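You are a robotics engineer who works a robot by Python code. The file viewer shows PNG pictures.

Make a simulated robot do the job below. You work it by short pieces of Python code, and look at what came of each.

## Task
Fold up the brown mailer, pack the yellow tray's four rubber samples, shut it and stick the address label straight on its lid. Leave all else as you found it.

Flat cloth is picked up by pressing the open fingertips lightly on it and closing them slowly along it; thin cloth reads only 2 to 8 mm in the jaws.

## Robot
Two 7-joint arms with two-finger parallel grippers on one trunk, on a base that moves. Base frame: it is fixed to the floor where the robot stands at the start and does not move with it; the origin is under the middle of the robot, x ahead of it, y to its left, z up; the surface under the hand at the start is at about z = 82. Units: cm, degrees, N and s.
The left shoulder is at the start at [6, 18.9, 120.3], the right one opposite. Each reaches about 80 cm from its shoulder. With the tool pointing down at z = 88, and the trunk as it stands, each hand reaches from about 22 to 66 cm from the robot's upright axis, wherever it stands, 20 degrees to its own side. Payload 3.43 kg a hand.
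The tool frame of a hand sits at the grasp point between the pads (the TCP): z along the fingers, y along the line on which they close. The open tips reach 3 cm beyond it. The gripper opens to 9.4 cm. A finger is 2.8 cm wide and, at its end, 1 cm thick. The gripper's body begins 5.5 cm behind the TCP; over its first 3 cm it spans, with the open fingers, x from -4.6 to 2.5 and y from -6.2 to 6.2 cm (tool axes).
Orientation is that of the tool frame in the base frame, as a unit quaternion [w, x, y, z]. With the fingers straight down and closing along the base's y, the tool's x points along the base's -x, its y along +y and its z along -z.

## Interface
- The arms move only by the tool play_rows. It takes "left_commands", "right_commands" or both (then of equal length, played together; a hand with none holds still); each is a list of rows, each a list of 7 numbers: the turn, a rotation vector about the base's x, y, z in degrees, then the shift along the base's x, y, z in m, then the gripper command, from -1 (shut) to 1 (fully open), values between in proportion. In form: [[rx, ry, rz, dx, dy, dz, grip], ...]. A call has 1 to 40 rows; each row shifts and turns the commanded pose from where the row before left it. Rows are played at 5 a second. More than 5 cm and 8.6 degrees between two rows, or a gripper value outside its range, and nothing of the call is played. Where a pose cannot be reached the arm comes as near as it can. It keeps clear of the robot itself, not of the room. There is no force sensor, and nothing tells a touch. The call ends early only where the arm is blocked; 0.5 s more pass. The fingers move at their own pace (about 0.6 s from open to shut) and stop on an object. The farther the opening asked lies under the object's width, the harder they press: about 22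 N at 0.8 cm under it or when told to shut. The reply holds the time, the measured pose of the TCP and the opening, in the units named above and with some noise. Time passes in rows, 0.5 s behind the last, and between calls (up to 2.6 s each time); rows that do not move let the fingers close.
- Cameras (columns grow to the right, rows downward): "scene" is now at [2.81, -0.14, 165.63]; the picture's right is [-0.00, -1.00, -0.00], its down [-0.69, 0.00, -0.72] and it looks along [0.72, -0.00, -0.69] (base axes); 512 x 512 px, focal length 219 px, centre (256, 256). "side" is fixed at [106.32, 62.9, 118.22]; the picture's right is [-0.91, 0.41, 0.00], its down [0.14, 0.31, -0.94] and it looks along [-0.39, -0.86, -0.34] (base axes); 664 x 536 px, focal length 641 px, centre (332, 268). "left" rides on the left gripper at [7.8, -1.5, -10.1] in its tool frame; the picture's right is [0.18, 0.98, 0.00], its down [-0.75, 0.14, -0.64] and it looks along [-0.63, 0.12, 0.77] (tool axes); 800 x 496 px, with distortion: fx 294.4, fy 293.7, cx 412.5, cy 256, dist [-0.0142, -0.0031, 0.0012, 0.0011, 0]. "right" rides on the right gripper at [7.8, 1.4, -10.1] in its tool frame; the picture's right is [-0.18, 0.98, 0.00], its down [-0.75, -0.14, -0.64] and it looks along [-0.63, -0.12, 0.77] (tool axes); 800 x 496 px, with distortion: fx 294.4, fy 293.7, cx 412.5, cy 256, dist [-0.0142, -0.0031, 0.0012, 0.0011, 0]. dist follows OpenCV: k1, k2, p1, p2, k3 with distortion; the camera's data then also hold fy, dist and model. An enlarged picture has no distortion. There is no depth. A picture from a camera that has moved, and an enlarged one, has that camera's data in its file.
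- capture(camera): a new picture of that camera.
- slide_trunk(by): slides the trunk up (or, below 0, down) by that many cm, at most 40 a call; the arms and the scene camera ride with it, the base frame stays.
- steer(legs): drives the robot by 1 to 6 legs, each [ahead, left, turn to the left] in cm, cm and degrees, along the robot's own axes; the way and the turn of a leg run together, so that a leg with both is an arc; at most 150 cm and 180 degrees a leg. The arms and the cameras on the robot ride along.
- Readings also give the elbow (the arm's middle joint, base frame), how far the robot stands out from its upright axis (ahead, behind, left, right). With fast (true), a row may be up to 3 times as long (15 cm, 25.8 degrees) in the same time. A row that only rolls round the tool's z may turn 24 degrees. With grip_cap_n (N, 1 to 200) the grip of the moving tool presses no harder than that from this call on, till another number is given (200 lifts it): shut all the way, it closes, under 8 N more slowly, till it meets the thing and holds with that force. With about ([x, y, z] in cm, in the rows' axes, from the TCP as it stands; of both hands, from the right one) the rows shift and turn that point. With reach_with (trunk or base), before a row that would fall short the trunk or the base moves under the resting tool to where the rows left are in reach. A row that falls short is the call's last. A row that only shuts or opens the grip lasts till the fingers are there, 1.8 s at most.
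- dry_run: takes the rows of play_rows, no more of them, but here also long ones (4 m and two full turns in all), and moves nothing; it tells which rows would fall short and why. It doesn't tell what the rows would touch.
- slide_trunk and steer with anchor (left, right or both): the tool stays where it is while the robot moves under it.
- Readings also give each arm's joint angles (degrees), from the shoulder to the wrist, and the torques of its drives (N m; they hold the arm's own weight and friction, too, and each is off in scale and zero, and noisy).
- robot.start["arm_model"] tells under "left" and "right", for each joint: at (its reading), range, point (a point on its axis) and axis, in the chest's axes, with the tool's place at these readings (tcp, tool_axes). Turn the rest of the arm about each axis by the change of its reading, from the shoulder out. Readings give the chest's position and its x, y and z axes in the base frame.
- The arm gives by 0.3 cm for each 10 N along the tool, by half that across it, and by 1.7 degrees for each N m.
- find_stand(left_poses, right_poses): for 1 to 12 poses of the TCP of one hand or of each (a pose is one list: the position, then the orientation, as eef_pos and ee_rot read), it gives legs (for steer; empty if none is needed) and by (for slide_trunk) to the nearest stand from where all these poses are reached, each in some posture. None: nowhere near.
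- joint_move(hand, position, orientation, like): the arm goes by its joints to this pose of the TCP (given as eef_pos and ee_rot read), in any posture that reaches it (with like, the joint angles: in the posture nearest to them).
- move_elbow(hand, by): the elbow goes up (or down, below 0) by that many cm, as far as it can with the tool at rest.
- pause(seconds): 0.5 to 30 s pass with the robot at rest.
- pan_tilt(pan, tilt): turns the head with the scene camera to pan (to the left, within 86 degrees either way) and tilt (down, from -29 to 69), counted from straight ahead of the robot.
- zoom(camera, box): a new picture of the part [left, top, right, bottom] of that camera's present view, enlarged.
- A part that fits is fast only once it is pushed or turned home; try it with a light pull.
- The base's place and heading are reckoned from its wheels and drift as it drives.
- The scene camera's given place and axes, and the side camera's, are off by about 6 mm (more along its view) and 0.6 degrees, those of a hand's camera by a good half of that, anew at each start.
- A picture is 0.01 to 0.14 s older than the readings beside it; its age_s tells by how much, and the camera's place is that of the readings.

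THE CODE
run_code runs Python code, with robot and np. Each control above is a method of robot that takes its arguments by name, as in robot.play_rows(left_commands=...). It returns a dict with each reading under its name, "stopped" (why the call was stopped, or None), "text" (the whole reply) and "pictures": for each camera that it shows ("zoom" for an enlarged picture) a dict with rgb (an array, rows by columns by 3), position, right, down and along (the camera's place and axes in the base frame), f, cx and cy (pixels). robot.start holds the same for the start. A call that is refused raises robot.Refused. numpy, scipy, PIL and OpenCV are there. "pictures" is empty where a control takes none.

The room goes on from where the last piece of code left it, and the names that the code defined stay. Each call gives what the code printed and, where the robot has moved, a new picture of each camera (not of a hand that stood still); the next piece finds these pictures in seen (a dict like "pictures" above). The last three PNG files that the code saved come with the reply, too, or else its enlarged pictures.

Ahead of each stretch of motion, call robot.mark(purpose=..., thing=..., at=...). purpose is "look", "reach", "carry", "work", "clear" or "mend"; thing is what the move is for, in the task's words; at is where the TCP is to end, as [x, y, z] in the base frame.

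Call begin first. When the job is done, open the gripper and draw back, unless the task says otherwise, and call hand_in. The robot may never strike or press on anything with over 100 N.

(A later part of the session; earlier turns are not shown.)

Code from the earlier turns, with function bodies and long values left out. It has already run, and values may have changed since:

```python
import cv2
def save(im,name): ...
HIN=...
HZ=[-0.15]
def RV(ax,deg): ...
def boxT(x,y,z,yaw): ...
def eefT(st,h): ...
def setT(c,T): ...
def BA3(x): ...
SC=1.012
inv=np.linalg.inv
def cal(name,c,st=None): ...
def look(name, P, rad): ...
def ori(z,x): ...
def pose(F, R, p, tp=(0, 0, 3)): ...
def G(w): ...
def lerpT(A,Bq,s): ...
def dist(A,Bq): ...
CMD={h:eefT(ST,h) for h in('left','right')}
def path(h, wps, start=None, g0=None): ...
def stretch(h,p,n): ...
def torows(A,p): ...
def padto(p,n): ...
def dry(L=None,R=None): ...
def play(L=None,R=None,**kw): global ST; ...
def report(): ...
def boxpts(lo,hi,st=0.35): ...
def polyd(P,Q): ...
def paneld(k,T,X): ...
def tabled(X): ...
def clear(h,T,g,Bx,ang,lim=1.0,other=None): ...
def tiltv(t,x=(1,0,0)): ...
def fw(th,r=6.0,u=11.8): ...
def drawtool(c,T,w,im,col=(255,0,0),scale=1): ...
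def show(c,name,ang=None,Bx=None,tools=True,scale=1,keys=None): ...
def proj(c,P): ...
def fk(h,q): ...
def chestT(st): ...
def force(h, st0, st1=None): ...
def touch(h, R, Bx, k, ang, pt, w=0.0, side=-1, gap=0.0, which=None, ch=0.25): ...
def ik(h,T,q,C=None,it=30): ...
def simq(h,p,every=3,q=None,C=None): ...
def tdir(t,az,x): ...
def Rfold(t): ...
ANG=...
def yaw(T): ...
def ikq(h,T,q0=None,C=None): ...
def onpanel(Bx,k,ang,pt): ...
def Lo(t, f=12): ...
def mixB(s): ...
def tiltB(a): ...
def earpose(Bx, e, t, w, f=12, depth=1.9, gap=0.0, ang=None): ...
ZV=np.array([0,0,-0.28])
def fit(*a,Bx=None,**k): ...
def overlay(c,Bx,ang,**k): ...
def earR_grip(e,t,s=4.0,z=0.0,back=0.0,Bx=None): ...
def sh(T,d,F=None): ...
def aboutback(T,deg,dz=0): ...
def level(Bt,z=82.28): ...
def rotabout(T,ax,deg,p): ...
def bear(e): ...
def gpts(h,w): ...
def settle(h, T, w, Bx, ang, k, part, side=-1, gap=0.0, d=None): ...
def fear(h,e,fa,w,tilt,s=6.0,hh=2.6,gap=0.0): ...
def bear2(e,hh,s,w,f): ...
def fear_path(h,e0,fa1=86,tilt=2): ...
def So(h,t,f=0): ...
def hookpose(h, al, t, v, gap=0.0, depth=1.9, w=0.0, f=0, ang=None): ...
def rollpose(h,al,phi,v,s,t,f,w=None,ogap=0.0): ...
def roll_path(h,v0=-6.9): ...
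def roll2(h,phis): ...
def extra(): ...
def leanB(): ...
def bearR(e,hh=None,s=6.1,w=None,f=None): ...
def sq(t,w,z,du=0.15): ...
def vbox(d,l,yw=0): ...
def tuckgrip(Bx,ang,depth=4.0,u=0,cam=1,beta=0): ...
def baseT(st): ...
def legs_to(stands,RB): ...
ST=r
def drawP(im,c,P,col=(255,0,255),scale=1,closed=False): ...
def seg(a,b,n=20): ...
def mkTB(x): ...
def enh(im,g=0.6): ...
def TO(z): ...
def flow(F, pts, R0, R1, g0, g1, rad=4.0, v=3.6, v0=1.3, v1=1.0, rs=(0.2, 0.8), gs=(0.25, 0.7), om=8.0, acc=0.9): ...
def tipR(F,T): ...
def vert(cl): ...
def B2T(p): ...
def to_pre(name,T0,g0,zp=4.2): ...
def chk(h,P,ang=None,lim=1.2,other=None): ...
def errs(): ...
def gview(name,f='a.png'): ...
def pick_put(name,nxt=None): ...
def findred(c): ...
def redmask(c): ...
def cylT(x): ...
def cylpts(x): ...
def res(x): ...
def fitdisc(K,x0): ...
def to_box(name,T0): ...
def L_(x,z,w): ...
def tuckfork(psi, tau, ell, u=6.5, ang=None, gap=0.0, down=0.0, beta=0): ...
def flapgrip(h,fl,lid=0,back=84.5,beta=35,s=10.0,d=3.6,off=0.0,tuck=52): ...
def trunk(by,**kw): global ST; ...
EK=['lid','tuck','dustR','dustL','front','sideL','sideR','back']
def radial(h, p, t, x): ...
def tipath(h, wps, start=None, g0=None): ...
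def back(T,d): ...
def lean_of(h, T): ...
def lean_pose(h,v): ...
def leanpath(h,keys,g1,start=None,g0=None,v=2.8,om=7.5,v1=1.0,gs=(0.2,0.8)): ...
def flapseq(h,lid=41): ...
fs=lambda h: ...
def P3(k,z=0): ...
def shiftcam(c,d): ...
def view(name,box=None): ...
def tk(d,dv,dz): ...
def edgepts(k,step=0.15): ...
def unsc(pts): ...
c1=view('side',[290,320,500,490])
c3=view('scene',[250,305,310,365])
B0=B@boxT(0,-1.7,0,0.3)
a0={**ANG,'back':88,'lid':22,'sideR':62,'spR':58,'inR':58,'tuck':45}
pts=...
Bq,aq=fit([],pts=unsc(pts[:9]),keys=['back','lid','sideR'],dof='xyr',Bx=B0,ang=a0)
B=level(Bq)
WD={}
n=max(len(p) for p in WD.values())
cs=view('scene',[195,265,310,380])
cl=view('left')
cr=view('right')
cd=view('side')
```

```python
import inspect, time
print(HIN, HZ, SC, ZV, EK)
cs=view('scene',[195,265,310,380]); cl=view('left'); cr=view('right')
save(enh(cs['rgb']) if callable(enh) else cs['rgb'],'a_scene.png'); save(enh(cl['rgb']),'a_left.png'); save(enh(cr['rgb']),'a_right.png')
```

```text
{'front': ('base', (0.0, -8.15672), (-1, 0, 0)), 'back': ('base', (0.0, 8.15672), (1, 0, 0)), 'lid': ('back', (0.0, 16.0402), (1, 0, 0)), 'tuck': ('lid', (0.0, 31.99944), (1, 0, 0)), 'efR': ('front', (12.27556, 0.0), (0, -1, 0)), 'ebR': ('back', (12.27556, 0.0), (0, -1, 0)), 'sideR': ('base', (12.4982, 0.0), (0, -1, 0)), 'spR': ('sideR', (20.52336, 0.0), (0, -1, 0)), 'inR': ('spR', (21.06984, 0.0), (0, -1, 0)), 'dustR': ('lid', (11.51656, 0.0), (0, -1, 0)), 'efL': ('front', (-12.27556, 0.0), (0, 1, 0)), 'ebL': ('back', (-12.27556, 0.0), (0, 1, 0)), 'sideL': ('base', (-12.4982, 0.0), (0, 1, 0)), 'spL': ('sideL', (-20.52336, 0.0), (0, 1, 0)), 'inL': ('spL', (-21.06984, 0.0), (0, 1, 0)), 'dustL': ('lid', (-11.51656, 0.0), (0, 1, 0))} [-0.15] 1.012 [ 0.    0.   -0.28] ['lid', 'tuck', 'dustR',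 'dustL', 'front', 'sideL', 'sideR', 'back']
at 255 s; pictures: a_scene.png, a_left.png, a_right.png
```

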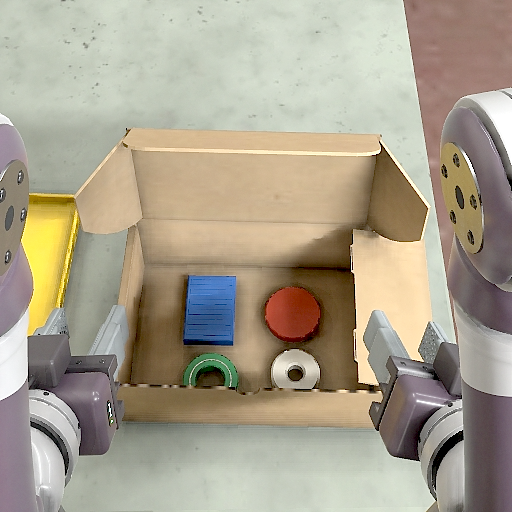

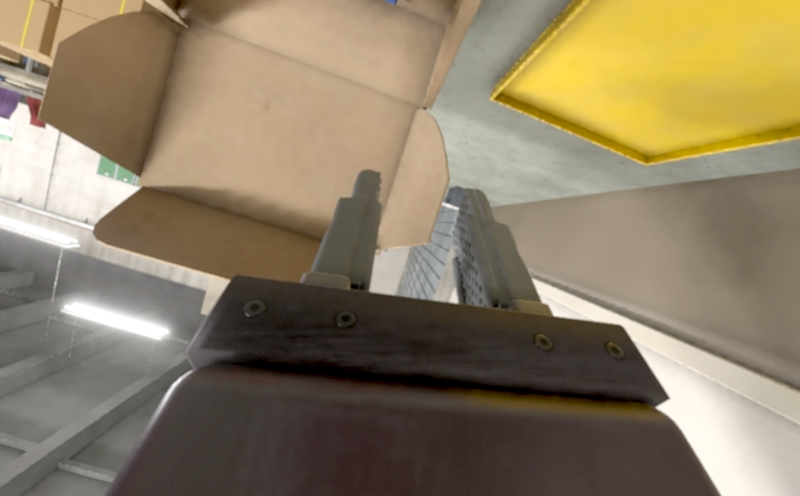

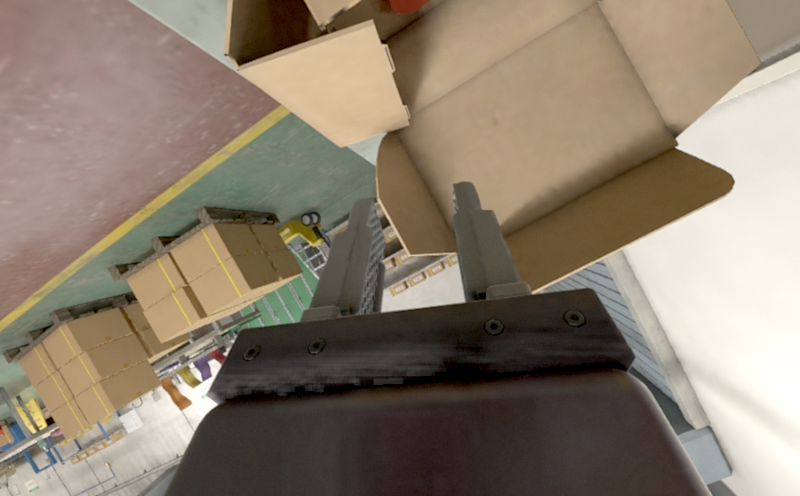

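```python
a0={**ANG,'back':85,'lid':8,'dustL':50,'dustR':50,'tuck':45,'sideR':55,'spR':60,'inR':60}
im=show(cs,None,a0,scale=2); save(im,'b_scene.png')
im=show(cl,None,a0,scale=1.5) ; save(im,'b_left.png')
im=show(cr,None,a0,scale=1.5); save(im,'b_right.png')
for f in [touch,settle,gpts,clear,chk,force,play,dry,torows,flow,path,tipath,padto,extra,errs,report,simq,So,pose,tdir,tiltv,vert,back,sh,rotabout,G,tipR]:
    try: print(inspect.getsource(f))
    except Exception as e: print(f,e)
```

```text
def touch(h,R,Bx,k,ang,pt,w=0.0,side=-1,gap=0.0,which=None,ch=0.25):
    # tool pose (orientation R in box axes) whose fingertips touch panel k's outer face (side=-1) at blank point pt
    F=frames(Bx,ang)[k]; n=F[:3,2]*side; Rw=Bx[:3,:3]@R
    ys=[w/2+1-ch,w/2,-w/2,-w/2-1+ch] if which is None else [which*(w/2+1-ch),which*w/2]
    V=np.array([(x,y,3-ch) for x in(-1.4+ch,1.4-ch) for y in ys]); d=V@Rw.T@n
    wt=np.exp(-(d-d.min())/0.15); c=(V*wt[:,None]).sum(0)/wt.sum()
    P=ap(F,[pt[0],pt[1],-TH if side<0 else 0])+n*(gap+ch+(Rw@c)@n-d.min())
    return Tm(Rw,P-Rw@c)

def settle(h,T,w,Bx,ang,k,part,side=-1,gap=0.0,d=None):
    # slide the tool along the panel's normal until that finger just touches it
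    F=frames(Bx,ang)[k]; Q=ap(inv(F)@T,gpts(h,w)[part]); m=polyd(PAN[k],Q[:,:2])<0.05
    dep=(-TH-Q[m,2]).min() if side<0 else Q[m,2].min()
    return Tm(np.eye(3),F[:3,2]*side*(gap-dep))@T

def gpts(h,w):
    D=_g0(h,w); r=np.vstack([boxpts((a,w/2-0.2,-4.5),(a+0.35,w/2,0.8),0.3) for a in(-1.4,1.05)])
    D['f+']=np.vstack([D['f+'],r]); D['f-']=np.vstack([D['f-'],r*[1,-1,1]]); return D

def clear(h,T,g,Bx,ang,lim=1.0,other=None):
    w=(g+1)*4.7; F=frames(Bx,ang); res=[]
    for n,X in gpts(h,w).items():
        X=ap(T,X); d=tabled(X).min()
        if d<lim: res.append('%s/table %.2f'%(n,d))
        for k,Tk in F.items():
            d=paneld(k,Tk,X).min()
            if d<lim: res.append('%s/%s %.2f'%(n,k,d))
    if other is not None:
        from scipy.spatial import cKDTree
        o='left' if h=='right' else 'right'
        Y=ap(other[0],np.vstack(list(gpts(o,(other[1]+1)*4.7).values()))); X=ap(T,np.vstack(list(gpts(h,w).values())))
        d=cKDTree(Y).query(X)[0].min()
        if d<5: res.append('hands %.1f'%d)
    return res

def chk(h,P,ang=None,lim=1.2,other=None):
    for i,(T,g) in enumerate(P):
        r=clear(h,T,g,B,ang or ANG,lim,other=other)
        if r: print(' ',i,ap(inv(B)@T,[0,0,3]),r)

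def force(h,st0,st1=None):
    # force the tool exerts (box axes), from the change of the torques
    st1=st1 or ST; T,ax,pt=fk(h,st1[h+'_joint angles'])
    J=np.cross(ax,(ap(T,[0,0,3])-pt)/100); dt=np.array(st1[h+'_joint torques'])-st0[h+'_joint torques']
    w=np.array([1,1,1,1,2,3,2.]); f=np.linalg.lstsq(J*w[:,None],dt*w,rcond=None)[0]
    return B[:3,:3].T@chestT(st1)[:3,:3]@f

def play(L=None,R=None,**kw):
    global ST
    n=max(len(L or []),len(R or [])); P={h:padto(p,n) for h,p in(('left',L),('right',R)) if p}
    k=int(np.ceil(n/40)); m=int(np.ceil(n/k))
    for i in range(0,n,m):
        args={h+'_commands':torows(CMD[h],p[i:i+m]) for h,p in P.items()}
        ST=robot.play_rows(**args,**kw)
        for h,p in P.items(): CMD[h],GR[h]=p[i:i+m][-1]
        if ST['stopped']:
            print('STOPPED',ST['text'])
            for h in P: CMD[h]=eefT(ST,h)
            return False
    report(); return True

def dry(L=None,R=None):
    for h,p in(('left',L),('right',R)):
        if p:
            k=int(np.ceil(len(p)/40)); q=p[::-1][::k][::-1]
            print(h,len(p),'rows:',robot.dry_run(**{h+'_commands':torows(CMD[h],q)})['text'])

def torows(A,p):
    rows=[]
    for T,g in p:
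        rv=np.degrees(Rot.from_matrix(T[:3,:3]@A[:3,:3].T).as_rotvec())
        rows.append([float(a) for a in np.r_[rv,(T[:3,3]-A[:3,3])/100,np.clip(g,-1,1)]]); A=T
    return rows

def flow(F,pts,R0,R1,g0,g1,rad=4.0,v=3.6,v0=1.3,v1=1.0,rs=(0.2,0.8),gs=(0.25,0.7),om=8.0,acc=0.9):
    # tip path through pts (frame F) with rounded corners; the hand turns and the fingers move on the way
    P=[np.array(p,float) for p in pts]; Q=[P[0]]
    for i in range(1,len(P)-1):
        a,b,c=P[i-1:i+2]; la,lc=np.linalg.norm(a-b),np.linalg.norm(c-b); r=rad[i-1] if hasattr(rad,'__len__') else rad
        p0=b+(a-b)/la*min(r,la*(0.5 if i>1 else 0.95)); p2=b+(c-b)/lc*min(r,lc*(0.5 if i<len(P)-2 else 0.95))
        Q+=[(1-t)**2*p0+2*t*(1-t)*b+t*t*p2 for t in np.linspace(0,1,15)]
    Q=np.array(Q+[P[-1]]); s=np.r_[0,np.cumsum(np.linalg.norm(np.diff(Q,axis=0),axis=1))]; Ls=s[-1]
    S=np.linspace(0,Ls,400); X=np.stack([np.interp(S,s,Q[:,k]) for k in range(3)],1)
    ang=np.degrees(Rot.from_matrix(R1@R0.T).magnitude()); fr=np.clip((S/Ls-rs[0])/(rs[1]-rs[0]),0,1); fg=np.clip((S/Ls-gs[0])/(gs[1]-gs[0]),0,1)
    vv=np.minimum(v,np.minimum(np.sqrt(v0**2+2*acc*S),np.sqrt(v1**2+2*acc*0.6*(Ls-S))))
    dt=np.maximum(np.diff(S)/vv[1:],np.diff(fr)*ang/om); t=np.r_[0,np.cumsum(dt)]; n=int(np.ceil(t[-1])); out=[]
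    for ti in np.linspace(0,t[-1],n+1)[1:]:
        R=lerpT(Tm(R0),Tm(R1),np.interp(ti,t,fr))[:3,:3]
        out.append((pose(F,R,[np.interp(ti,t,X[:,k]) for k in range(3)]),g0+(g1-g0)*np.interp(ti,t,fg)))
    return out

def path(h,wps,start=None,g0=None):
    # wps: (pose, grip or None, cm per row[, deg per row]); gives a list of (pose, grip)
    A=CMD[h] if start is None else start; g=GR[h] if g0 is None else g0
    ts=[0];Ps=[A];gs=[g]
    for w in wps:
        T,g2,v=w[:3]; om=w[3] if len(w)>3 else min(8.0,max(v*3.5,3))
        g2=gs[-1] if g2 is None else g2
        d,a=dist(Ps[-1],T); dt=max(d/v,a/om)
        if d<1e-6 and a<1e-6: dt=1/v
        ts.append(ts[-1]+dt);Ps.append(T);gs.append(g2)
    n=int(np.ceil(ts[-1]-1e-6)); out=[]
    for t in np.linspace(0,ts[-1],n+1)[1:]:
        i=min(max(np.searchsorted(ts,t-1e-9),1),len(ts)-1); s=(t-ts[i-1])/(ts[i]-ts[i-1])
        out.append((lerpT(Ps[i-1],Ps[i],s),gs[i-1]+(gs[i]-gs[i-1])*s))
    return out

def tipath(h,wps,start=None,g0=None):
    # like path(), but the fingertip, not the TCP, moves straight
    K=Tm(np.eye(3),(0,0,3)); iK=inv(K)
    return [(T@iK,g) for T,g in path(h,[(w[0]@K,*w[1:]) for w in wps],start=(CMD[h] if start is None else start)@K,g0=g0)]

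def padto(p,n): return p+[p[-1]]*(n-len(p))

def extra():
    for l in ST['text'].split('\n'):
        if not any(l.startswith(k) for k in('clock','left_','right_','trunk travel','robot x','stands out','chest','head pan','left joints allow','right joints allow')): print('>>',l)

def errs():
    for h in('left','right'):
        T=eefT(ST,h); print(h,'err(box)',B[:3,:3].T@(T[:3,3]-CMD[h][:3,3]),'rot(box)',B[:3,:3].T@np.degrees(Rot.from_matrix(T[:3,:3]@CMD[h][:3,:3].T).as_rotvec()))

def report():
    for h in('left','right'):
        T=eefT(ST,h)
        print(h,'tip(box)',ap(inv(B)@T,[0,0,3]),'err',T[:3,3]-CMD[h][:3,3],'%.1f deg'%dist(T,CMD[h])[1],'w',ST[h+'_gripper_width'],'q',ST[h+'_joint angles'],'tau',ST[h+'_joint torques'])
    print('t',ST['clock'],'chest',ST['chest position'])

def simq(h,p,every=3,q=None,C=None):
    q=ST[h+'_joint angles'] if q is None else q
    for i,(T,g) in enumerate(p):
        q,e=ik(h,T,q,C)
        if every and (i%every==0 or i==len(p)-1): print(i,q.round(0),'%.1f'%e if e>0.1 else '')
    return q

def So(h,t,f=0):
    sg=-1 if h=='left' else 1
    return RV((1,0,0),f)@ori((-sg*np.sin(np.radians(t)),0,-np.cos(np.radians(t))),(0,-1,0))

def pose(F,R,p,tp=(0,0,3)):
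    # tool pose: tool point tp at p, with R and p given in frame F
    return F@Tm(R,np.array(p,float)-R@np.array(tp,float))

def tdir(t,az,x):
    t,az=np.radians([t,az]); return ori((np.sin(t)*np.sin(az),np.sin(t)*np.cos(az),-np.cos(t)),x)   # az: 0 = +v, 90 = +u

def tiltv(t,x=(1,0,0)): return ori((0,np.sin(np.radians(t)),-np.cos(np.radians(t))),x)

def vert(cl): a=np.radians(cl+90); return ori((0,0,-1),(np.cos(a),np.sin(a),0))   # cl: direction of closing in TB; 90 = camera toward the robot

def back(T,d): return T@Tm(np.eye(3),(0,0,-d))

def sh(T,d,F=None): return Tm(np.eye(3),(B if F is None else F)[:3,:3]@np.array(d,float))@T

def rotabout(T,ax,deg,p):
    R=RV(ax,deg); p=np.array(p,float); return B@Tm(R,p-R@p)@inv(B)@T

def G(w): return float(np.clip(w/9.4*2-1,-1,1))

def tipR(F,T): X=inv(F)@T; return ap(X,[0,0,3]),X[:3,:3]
at 255 s; pictures: b_scene.png, b_left.png, b_right.png
```

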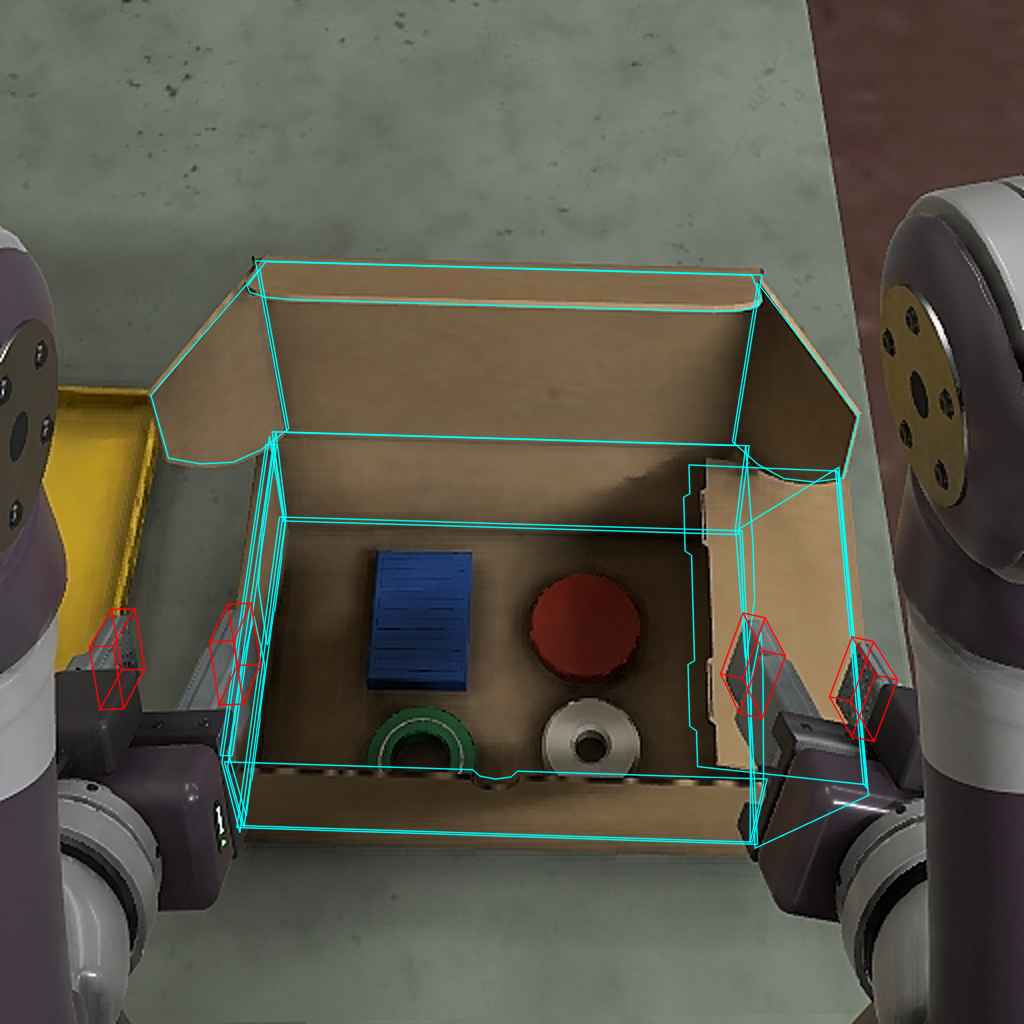

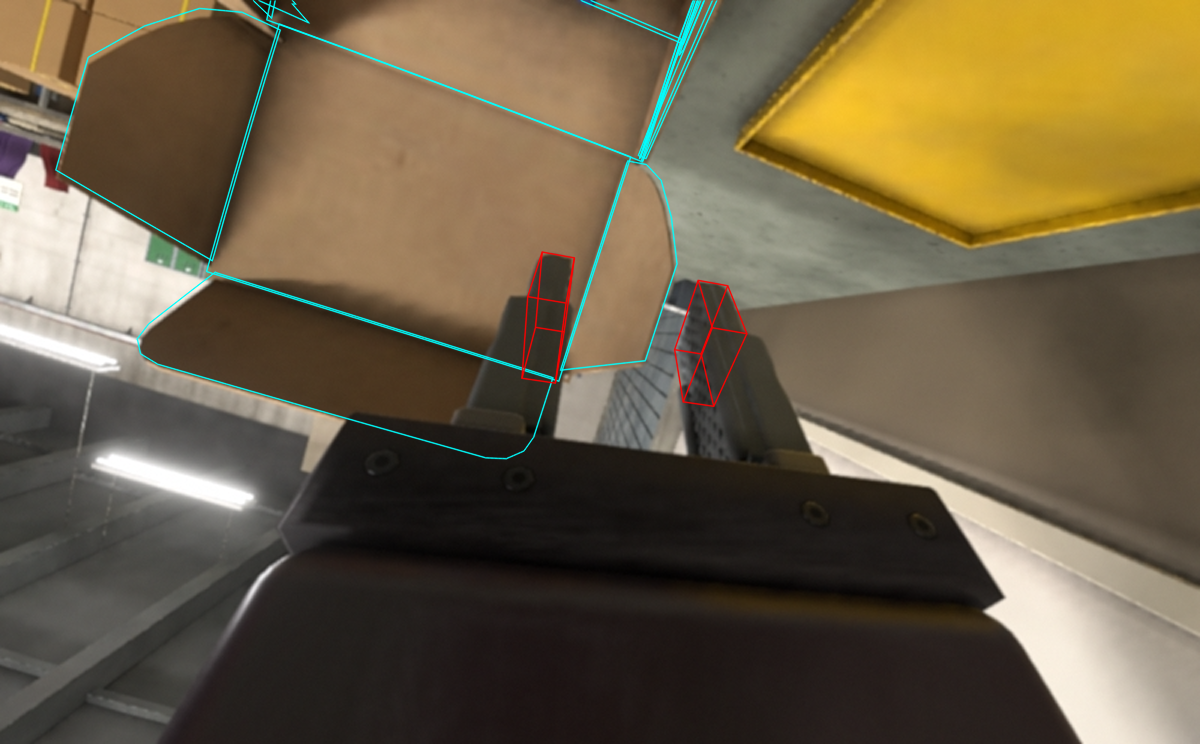

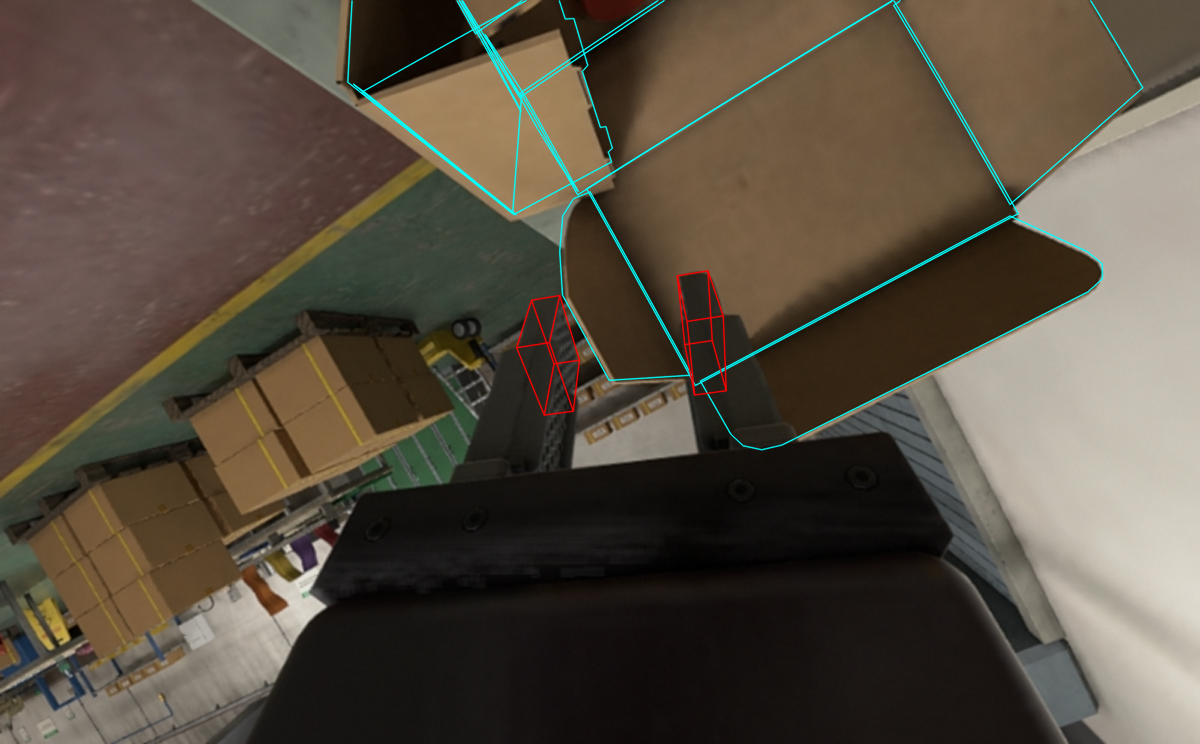

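```python
a0={**ANG,'back':85,'lid':8,'dustL':50,'dustR':50,'tuck':45,'sideR':51,'spR':59,'inR':59}
Bq,aq=fit([cs,cl,cr],keys=['back','lid','dustL','dustR','tuck','sideR','spR+inR','front'],dof='xyr',ang=a0,ekeys=EK+['inR'],rads=(10,6,4))
print(inv(B)@Bq)
csd=view('side'); 
im=show(cs,None,aq,Bq,scale=2); save(im,'b_scene.png')
im=show(cr,None,aq,Bq,scale=1.5); save(im,'b_right.png')
im=show(csd,None,aq,Bq,scale=1.5); save(im,'b_side.png')
```

```text
fit xyr [1.29 0.77 1.11] {'back': 83.6, 'lid': 16.6, 'dustL': 49.0, 'dustR': 48.1, 'tuck': 45.0, 'sideR': 51.0, 'spR+inR': 59.0, 'front': 81.2} [(10, 0.21), (2, 0.03)] pts 
[[ 1.   -0.02  0.    1.29]
 [ 0.02  1.    0.    0.77]
 [ 0.    0.    1.    0.  ]
 [ 0.    0.    0.    1.  ]]
at 255 s; pictures: b_scene.png, b_right.png, b_side.png
```

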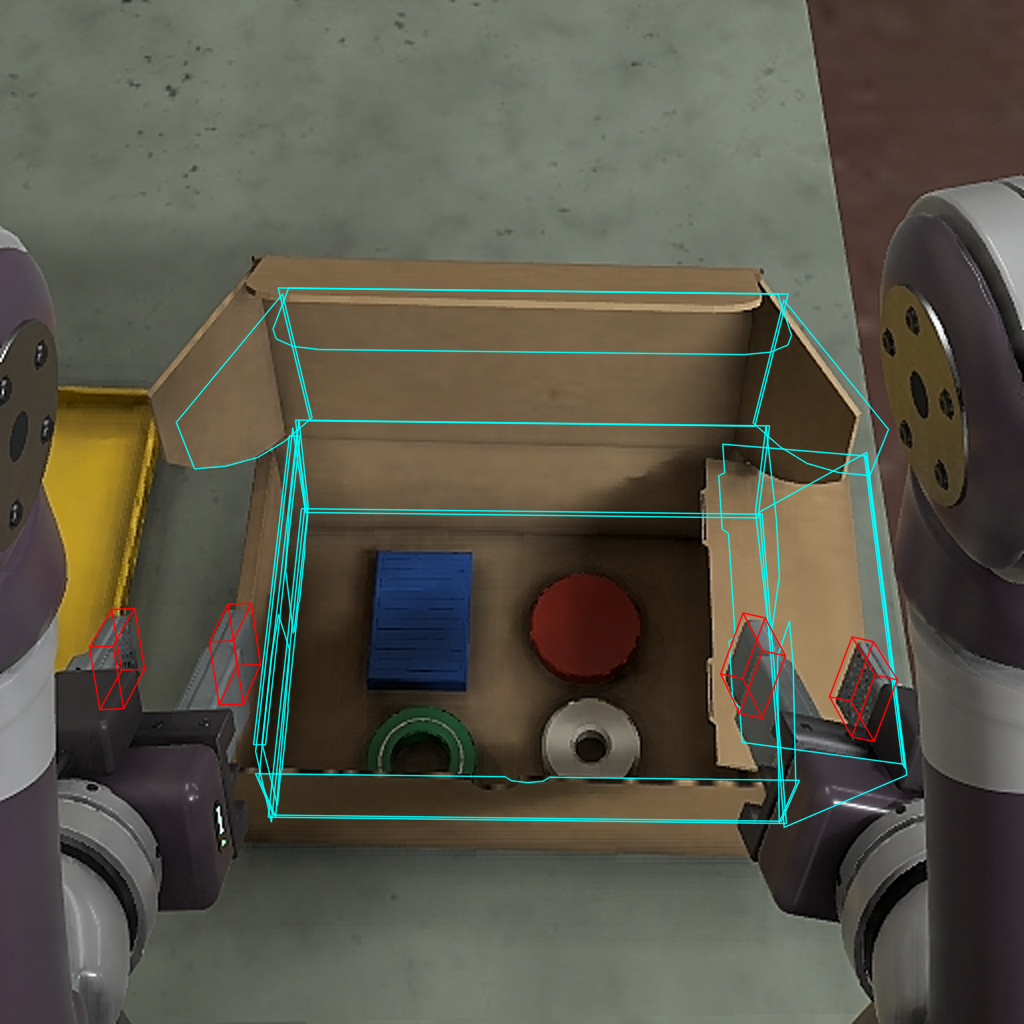

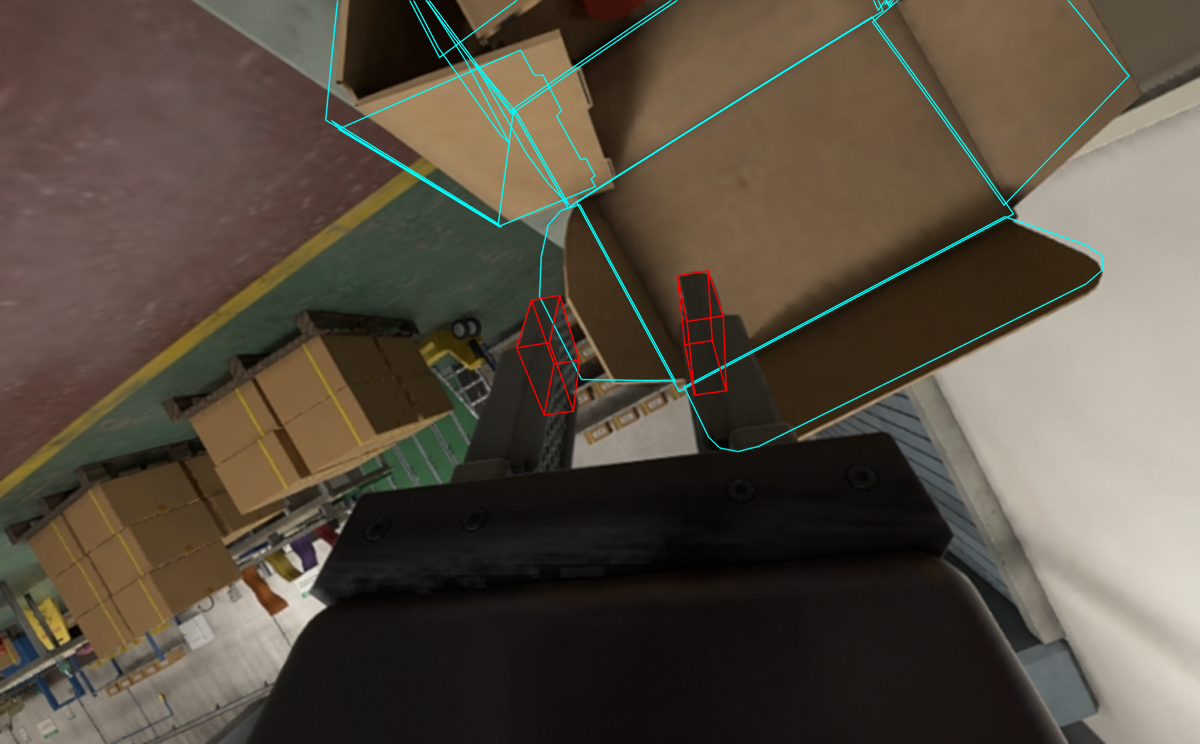

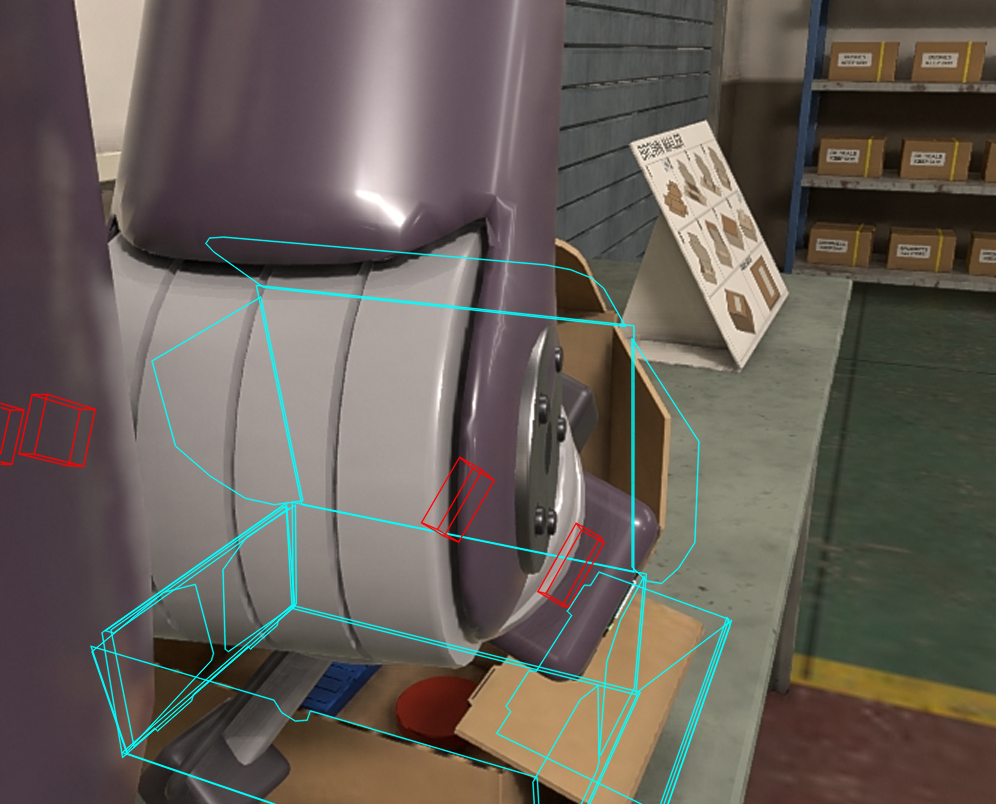

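```python
def big(c,name,s=2):
    im=cv2.resize(enh(c['rgb']),None,fx=s,fy=s,interpolation=cv2.INTER_CUBIC); save(im,name); return im
cs2=view('scene',[205,287,300,368]); big(cs2,'c_scene.png')
cr2=view('right',[190,0,490,190]); big(cr2,'c_right.png')
cl2=view('left',[0,0,520,300]); big(cl2,'c_left.png')
print(cs2['rgb'].shape,cr2['rgb'].shape,cl2['rgb'].shape)
```

```text
(512, 512, 3) (499, 800, 3) (499, 800, 3)
at 255 s; pictures: c_scene.png, c_right.png, c_left.png
```

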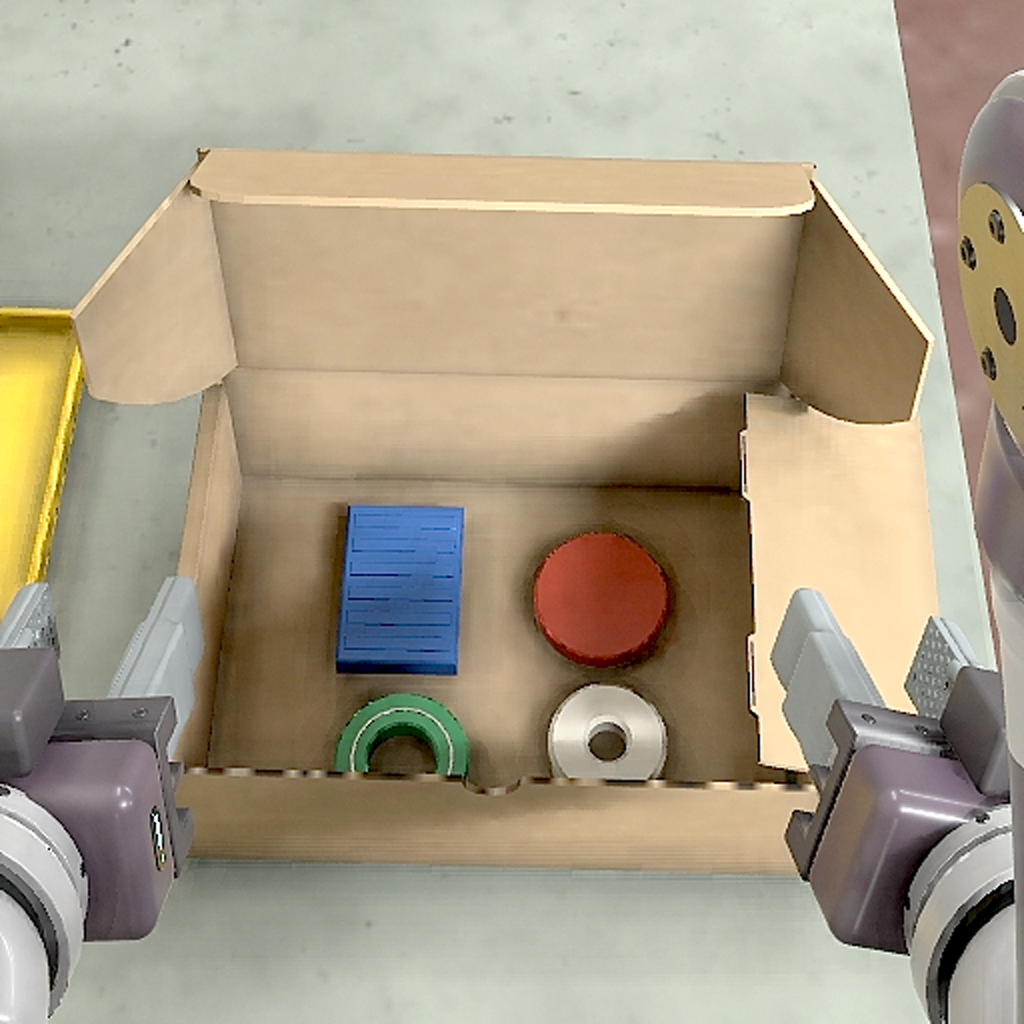

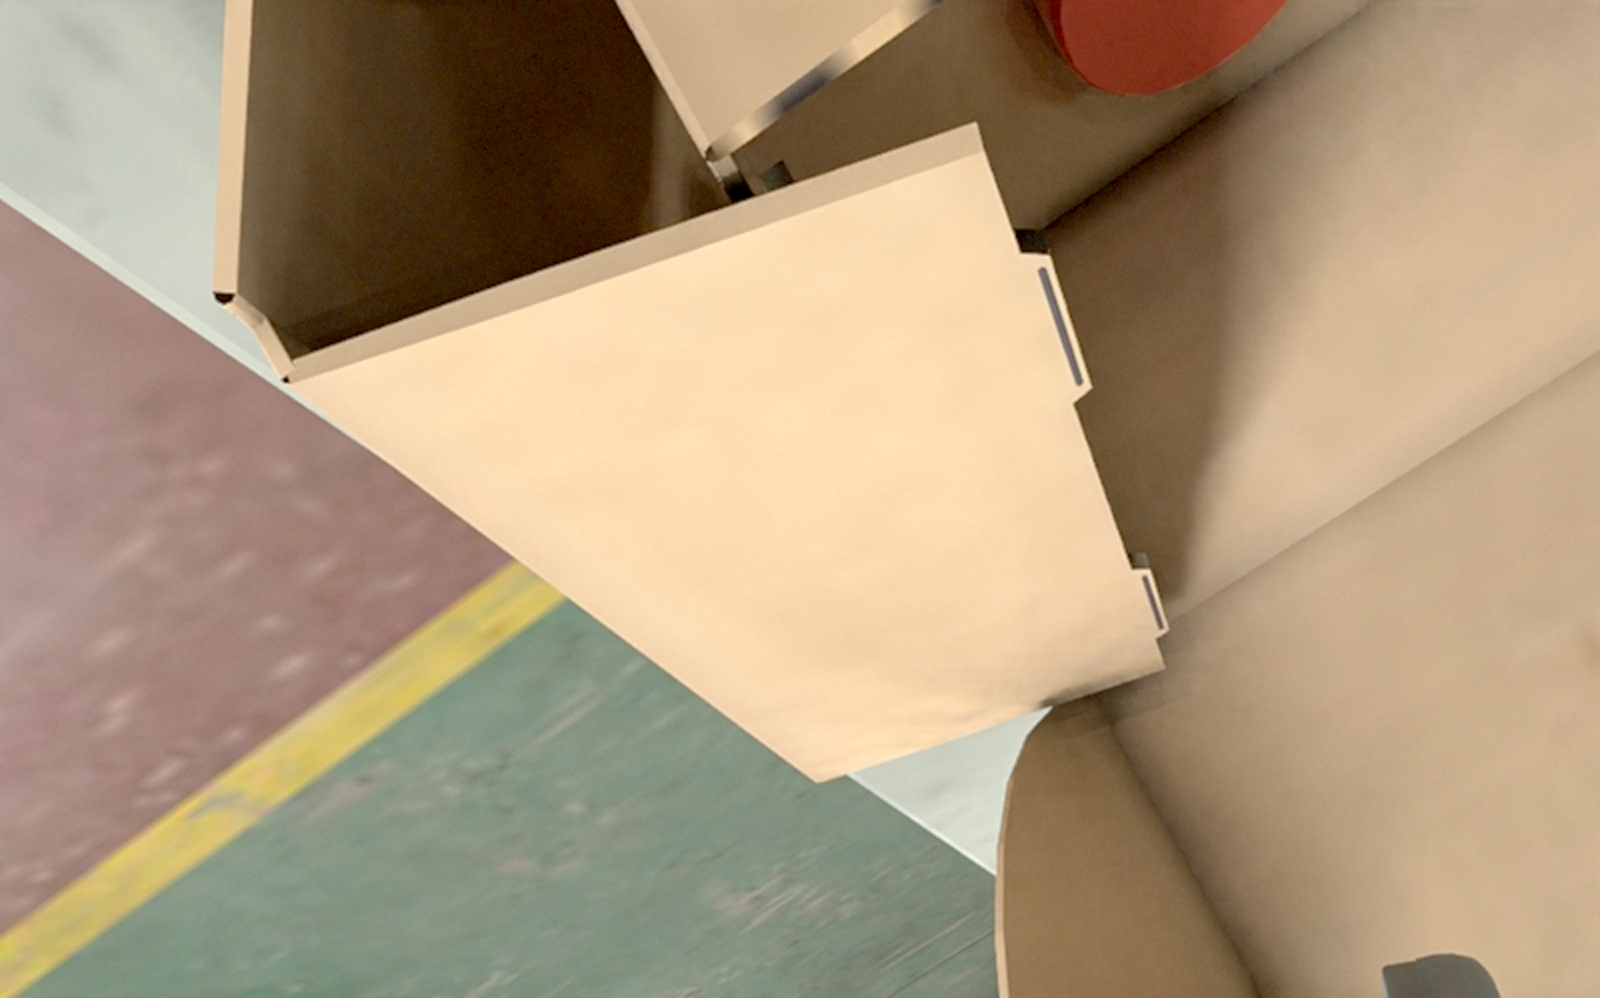

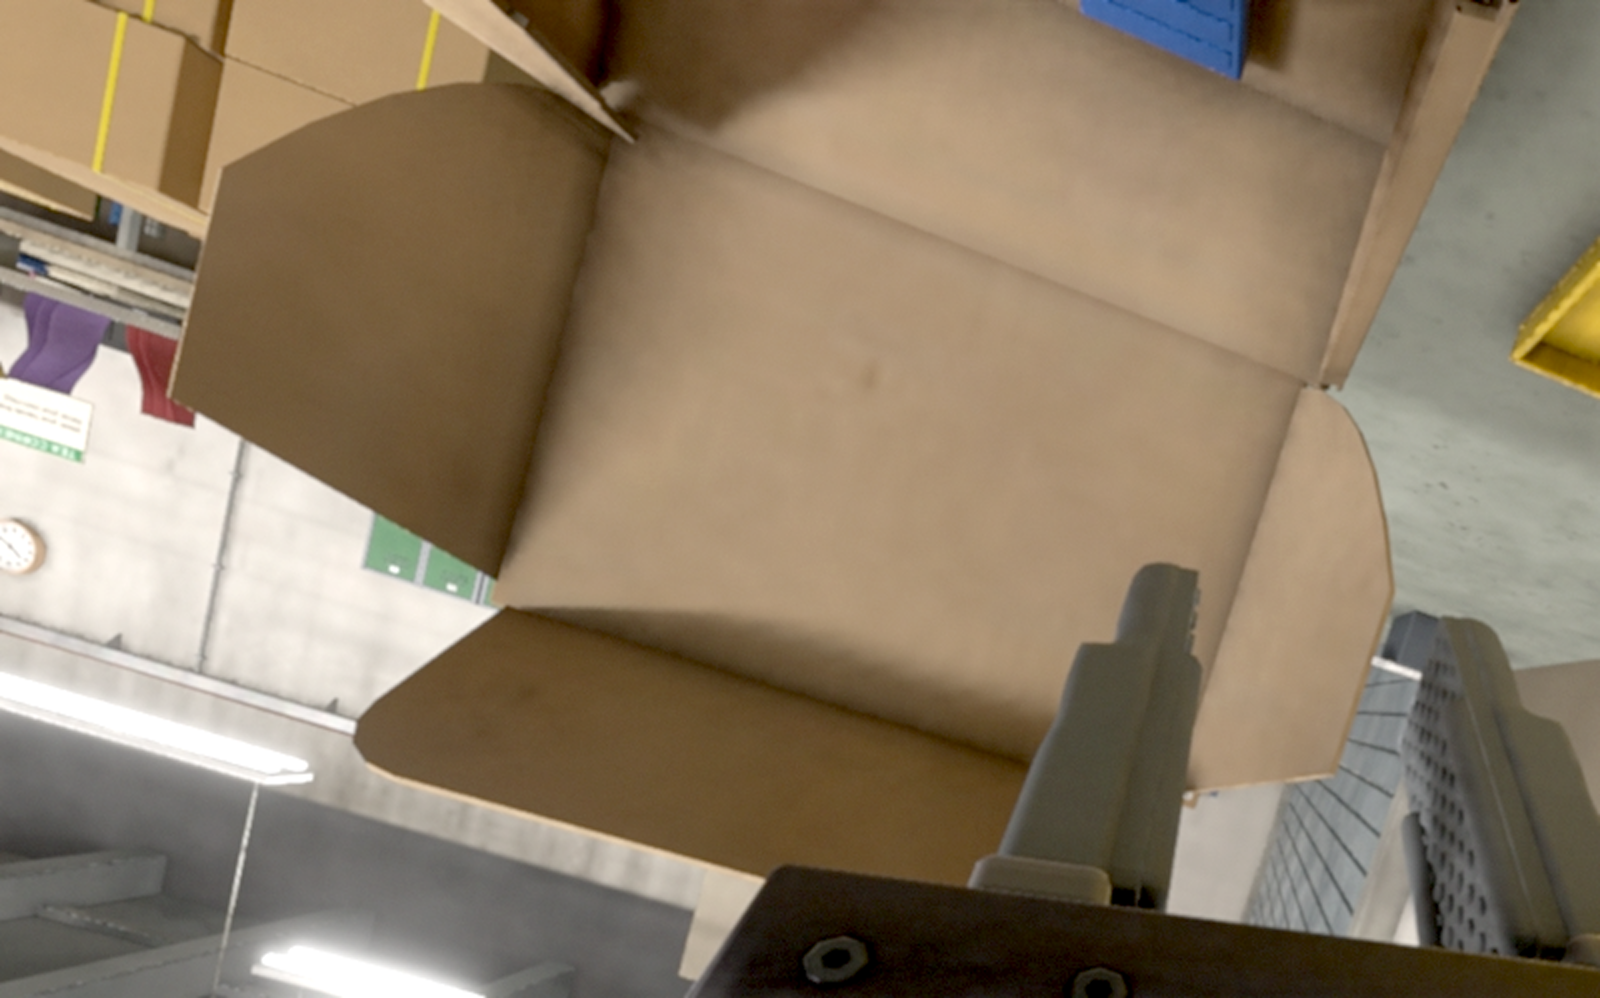

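```python
h2=lambda u,v:np.array([u,v])/2
pts=[(cs2,'dustL',(-18.44,28.94,-0.15),h2(73,317)),(cs2,'dustR',(18.44,28.94,-0.15),h2(930,340)),
(cs2,'dustL',(-18.44,23.07,0),h2(92,396)),(cs2,'dustR',(18.44,23.07,0),h2(910,420)),
(cs2,'lid',(-11.52,32.0,-0.3),h2(198,149)),(cs2,'lid',(11.52,32.0,-0.3),h2(816,164)),
(cs2,'inR',(28.78,7.65,-0.3),h2(745,394)),(cs2,'inR',(28.78,-7.65,-0.3),h2(758,763)),
(cs2,'front',(0,-14.98,-0.15),h2(491,790)),
(cs2,'base',(-11.75,8.0,0),h2(243,475)),
(cr2,'inR',(28.78,-7.65,-0.3),h2(985,153)),(cr2,'inR',(28.78,7.65,-0.3),h2(1165,668)),
(cr2,'inR',(21.07,-7.94,-0.3),h2(290,380)),(cr2,'inR',(21.07,7.94,-0.3),h2(818,783)),
(cr2,'sideR',(20.52,-8.32,-0.15),h2(226,293)),
(cr2,'front',(12.28,-15.99,-0.15),h2(712,155)),
(cl2,'dustR',(18.44,28.94,0),h2(176,400)),(cl2,'dustR',(18.44,23.07,0),h2(225,168)),
(cl2,'dustL',(-18.44,28.94,0),h2(1333,772)),(cl2,'dustL',(-18.44,23.07,0),h2(1388,592)),
(cl2,'lid',(11.52,32.0,0),h2(493,603)),(cl2,'lid',(-11.52,16.2,0),h2(1305,385)),
(cl2,'inR',(28.78,7.65,-0.3),h2(634,140)),
]
a0={**ANG,'back':85,'lid':8,'dustL':50,'dustR':50,'tuck':45,'sideR':51,'spR':59,'inR':59}
Bq,aq=fit([],keys=['back','lid','dustL','dustR','sideR','spR','inR','front'],pts=unsc(pts),dof='xyr',ang=a0)
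print(inv(B)@Bq)
Bq2,aq2=fit([],keys=['back','lid','dustL','dustR','sideR','spR','inR','front'],pts=unsc(pts),dof='xyzabr',ang=a0)
im=show(cs2,None,aq,Bq,scale=2); save(im,'b_scene.png')
im=show(cr2,None,aq,Bq,scale=1.5); save(im,'b_right.png')
im=show(cl2,None,aq,Bq,scale=1.5); save(im,'b_left.png')
```

```text
fit xyr [-0.05 -0.16  0.18] {'back': 86.8, 'lid': 3.9, 'dustL': 52.0, 'dustR': 52.2, 'sideR': 54.5, 'spR': 25.6, 'inR': 84.6, 'front': 92.6} [] pts [ 0.8 -1.8 -0.8 -1.9  2.7  0.7 -1.4 -0.3  1.6 -3.2 -2.  -3.  -0.8 -5.3 -0.2 -5.7  0.3 -6.6  0.9 -1.5 -1.5 -1.5  1.9  0.8 -5.1 -1.1  0.2 -1.8  1.6 -1.5 -3.3
 -0.3 -0.5 -2.8 -1.1 -4.   0.1  0.5  3.8 -3.   2.6 -4.4  4.4 -4.1  6.3  4. ]
[[ 1.   -0.    0.   -0.05]
 [ 0.    1.    0.   -0.16]
 [ 0.    0.    1.    0.  ]
 [ 0.    0.    0.    1.  ]]
fit xyzabr [-0.12 -0.43  0.27 -0.4   0.03  0.04] {'back': 84.1, 'lid': 8.1, 'dustL': 52.8, 'dustR': 51.8, 'sideR': 53.9, 'spR': 26.6, 'inR': 84.7, 'front': 91.6} [] pts [ 0.6 -1.3 -0.9 -1.3  2.8  0.  -1.7 -0.9  0.6 -3.5 -2.2 -2.5 -0.7 -3.3 -0.6 -3.6 -1.2 -3.8 -0.3 -0.2  2.7 -2.2  2.5  0.6 -6.6  2.9 -0.3  0.  -0.6  2.   0.3
 -1.5 -2.4 -1.9 -0.4 -2.2 -0.4  1.7  3.1 -1.8  0.6 -2.   3.9 -0.3  3.6  3.1]
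at 255 s; pictures: b_scene.png, b_right.png, b_left.png
```

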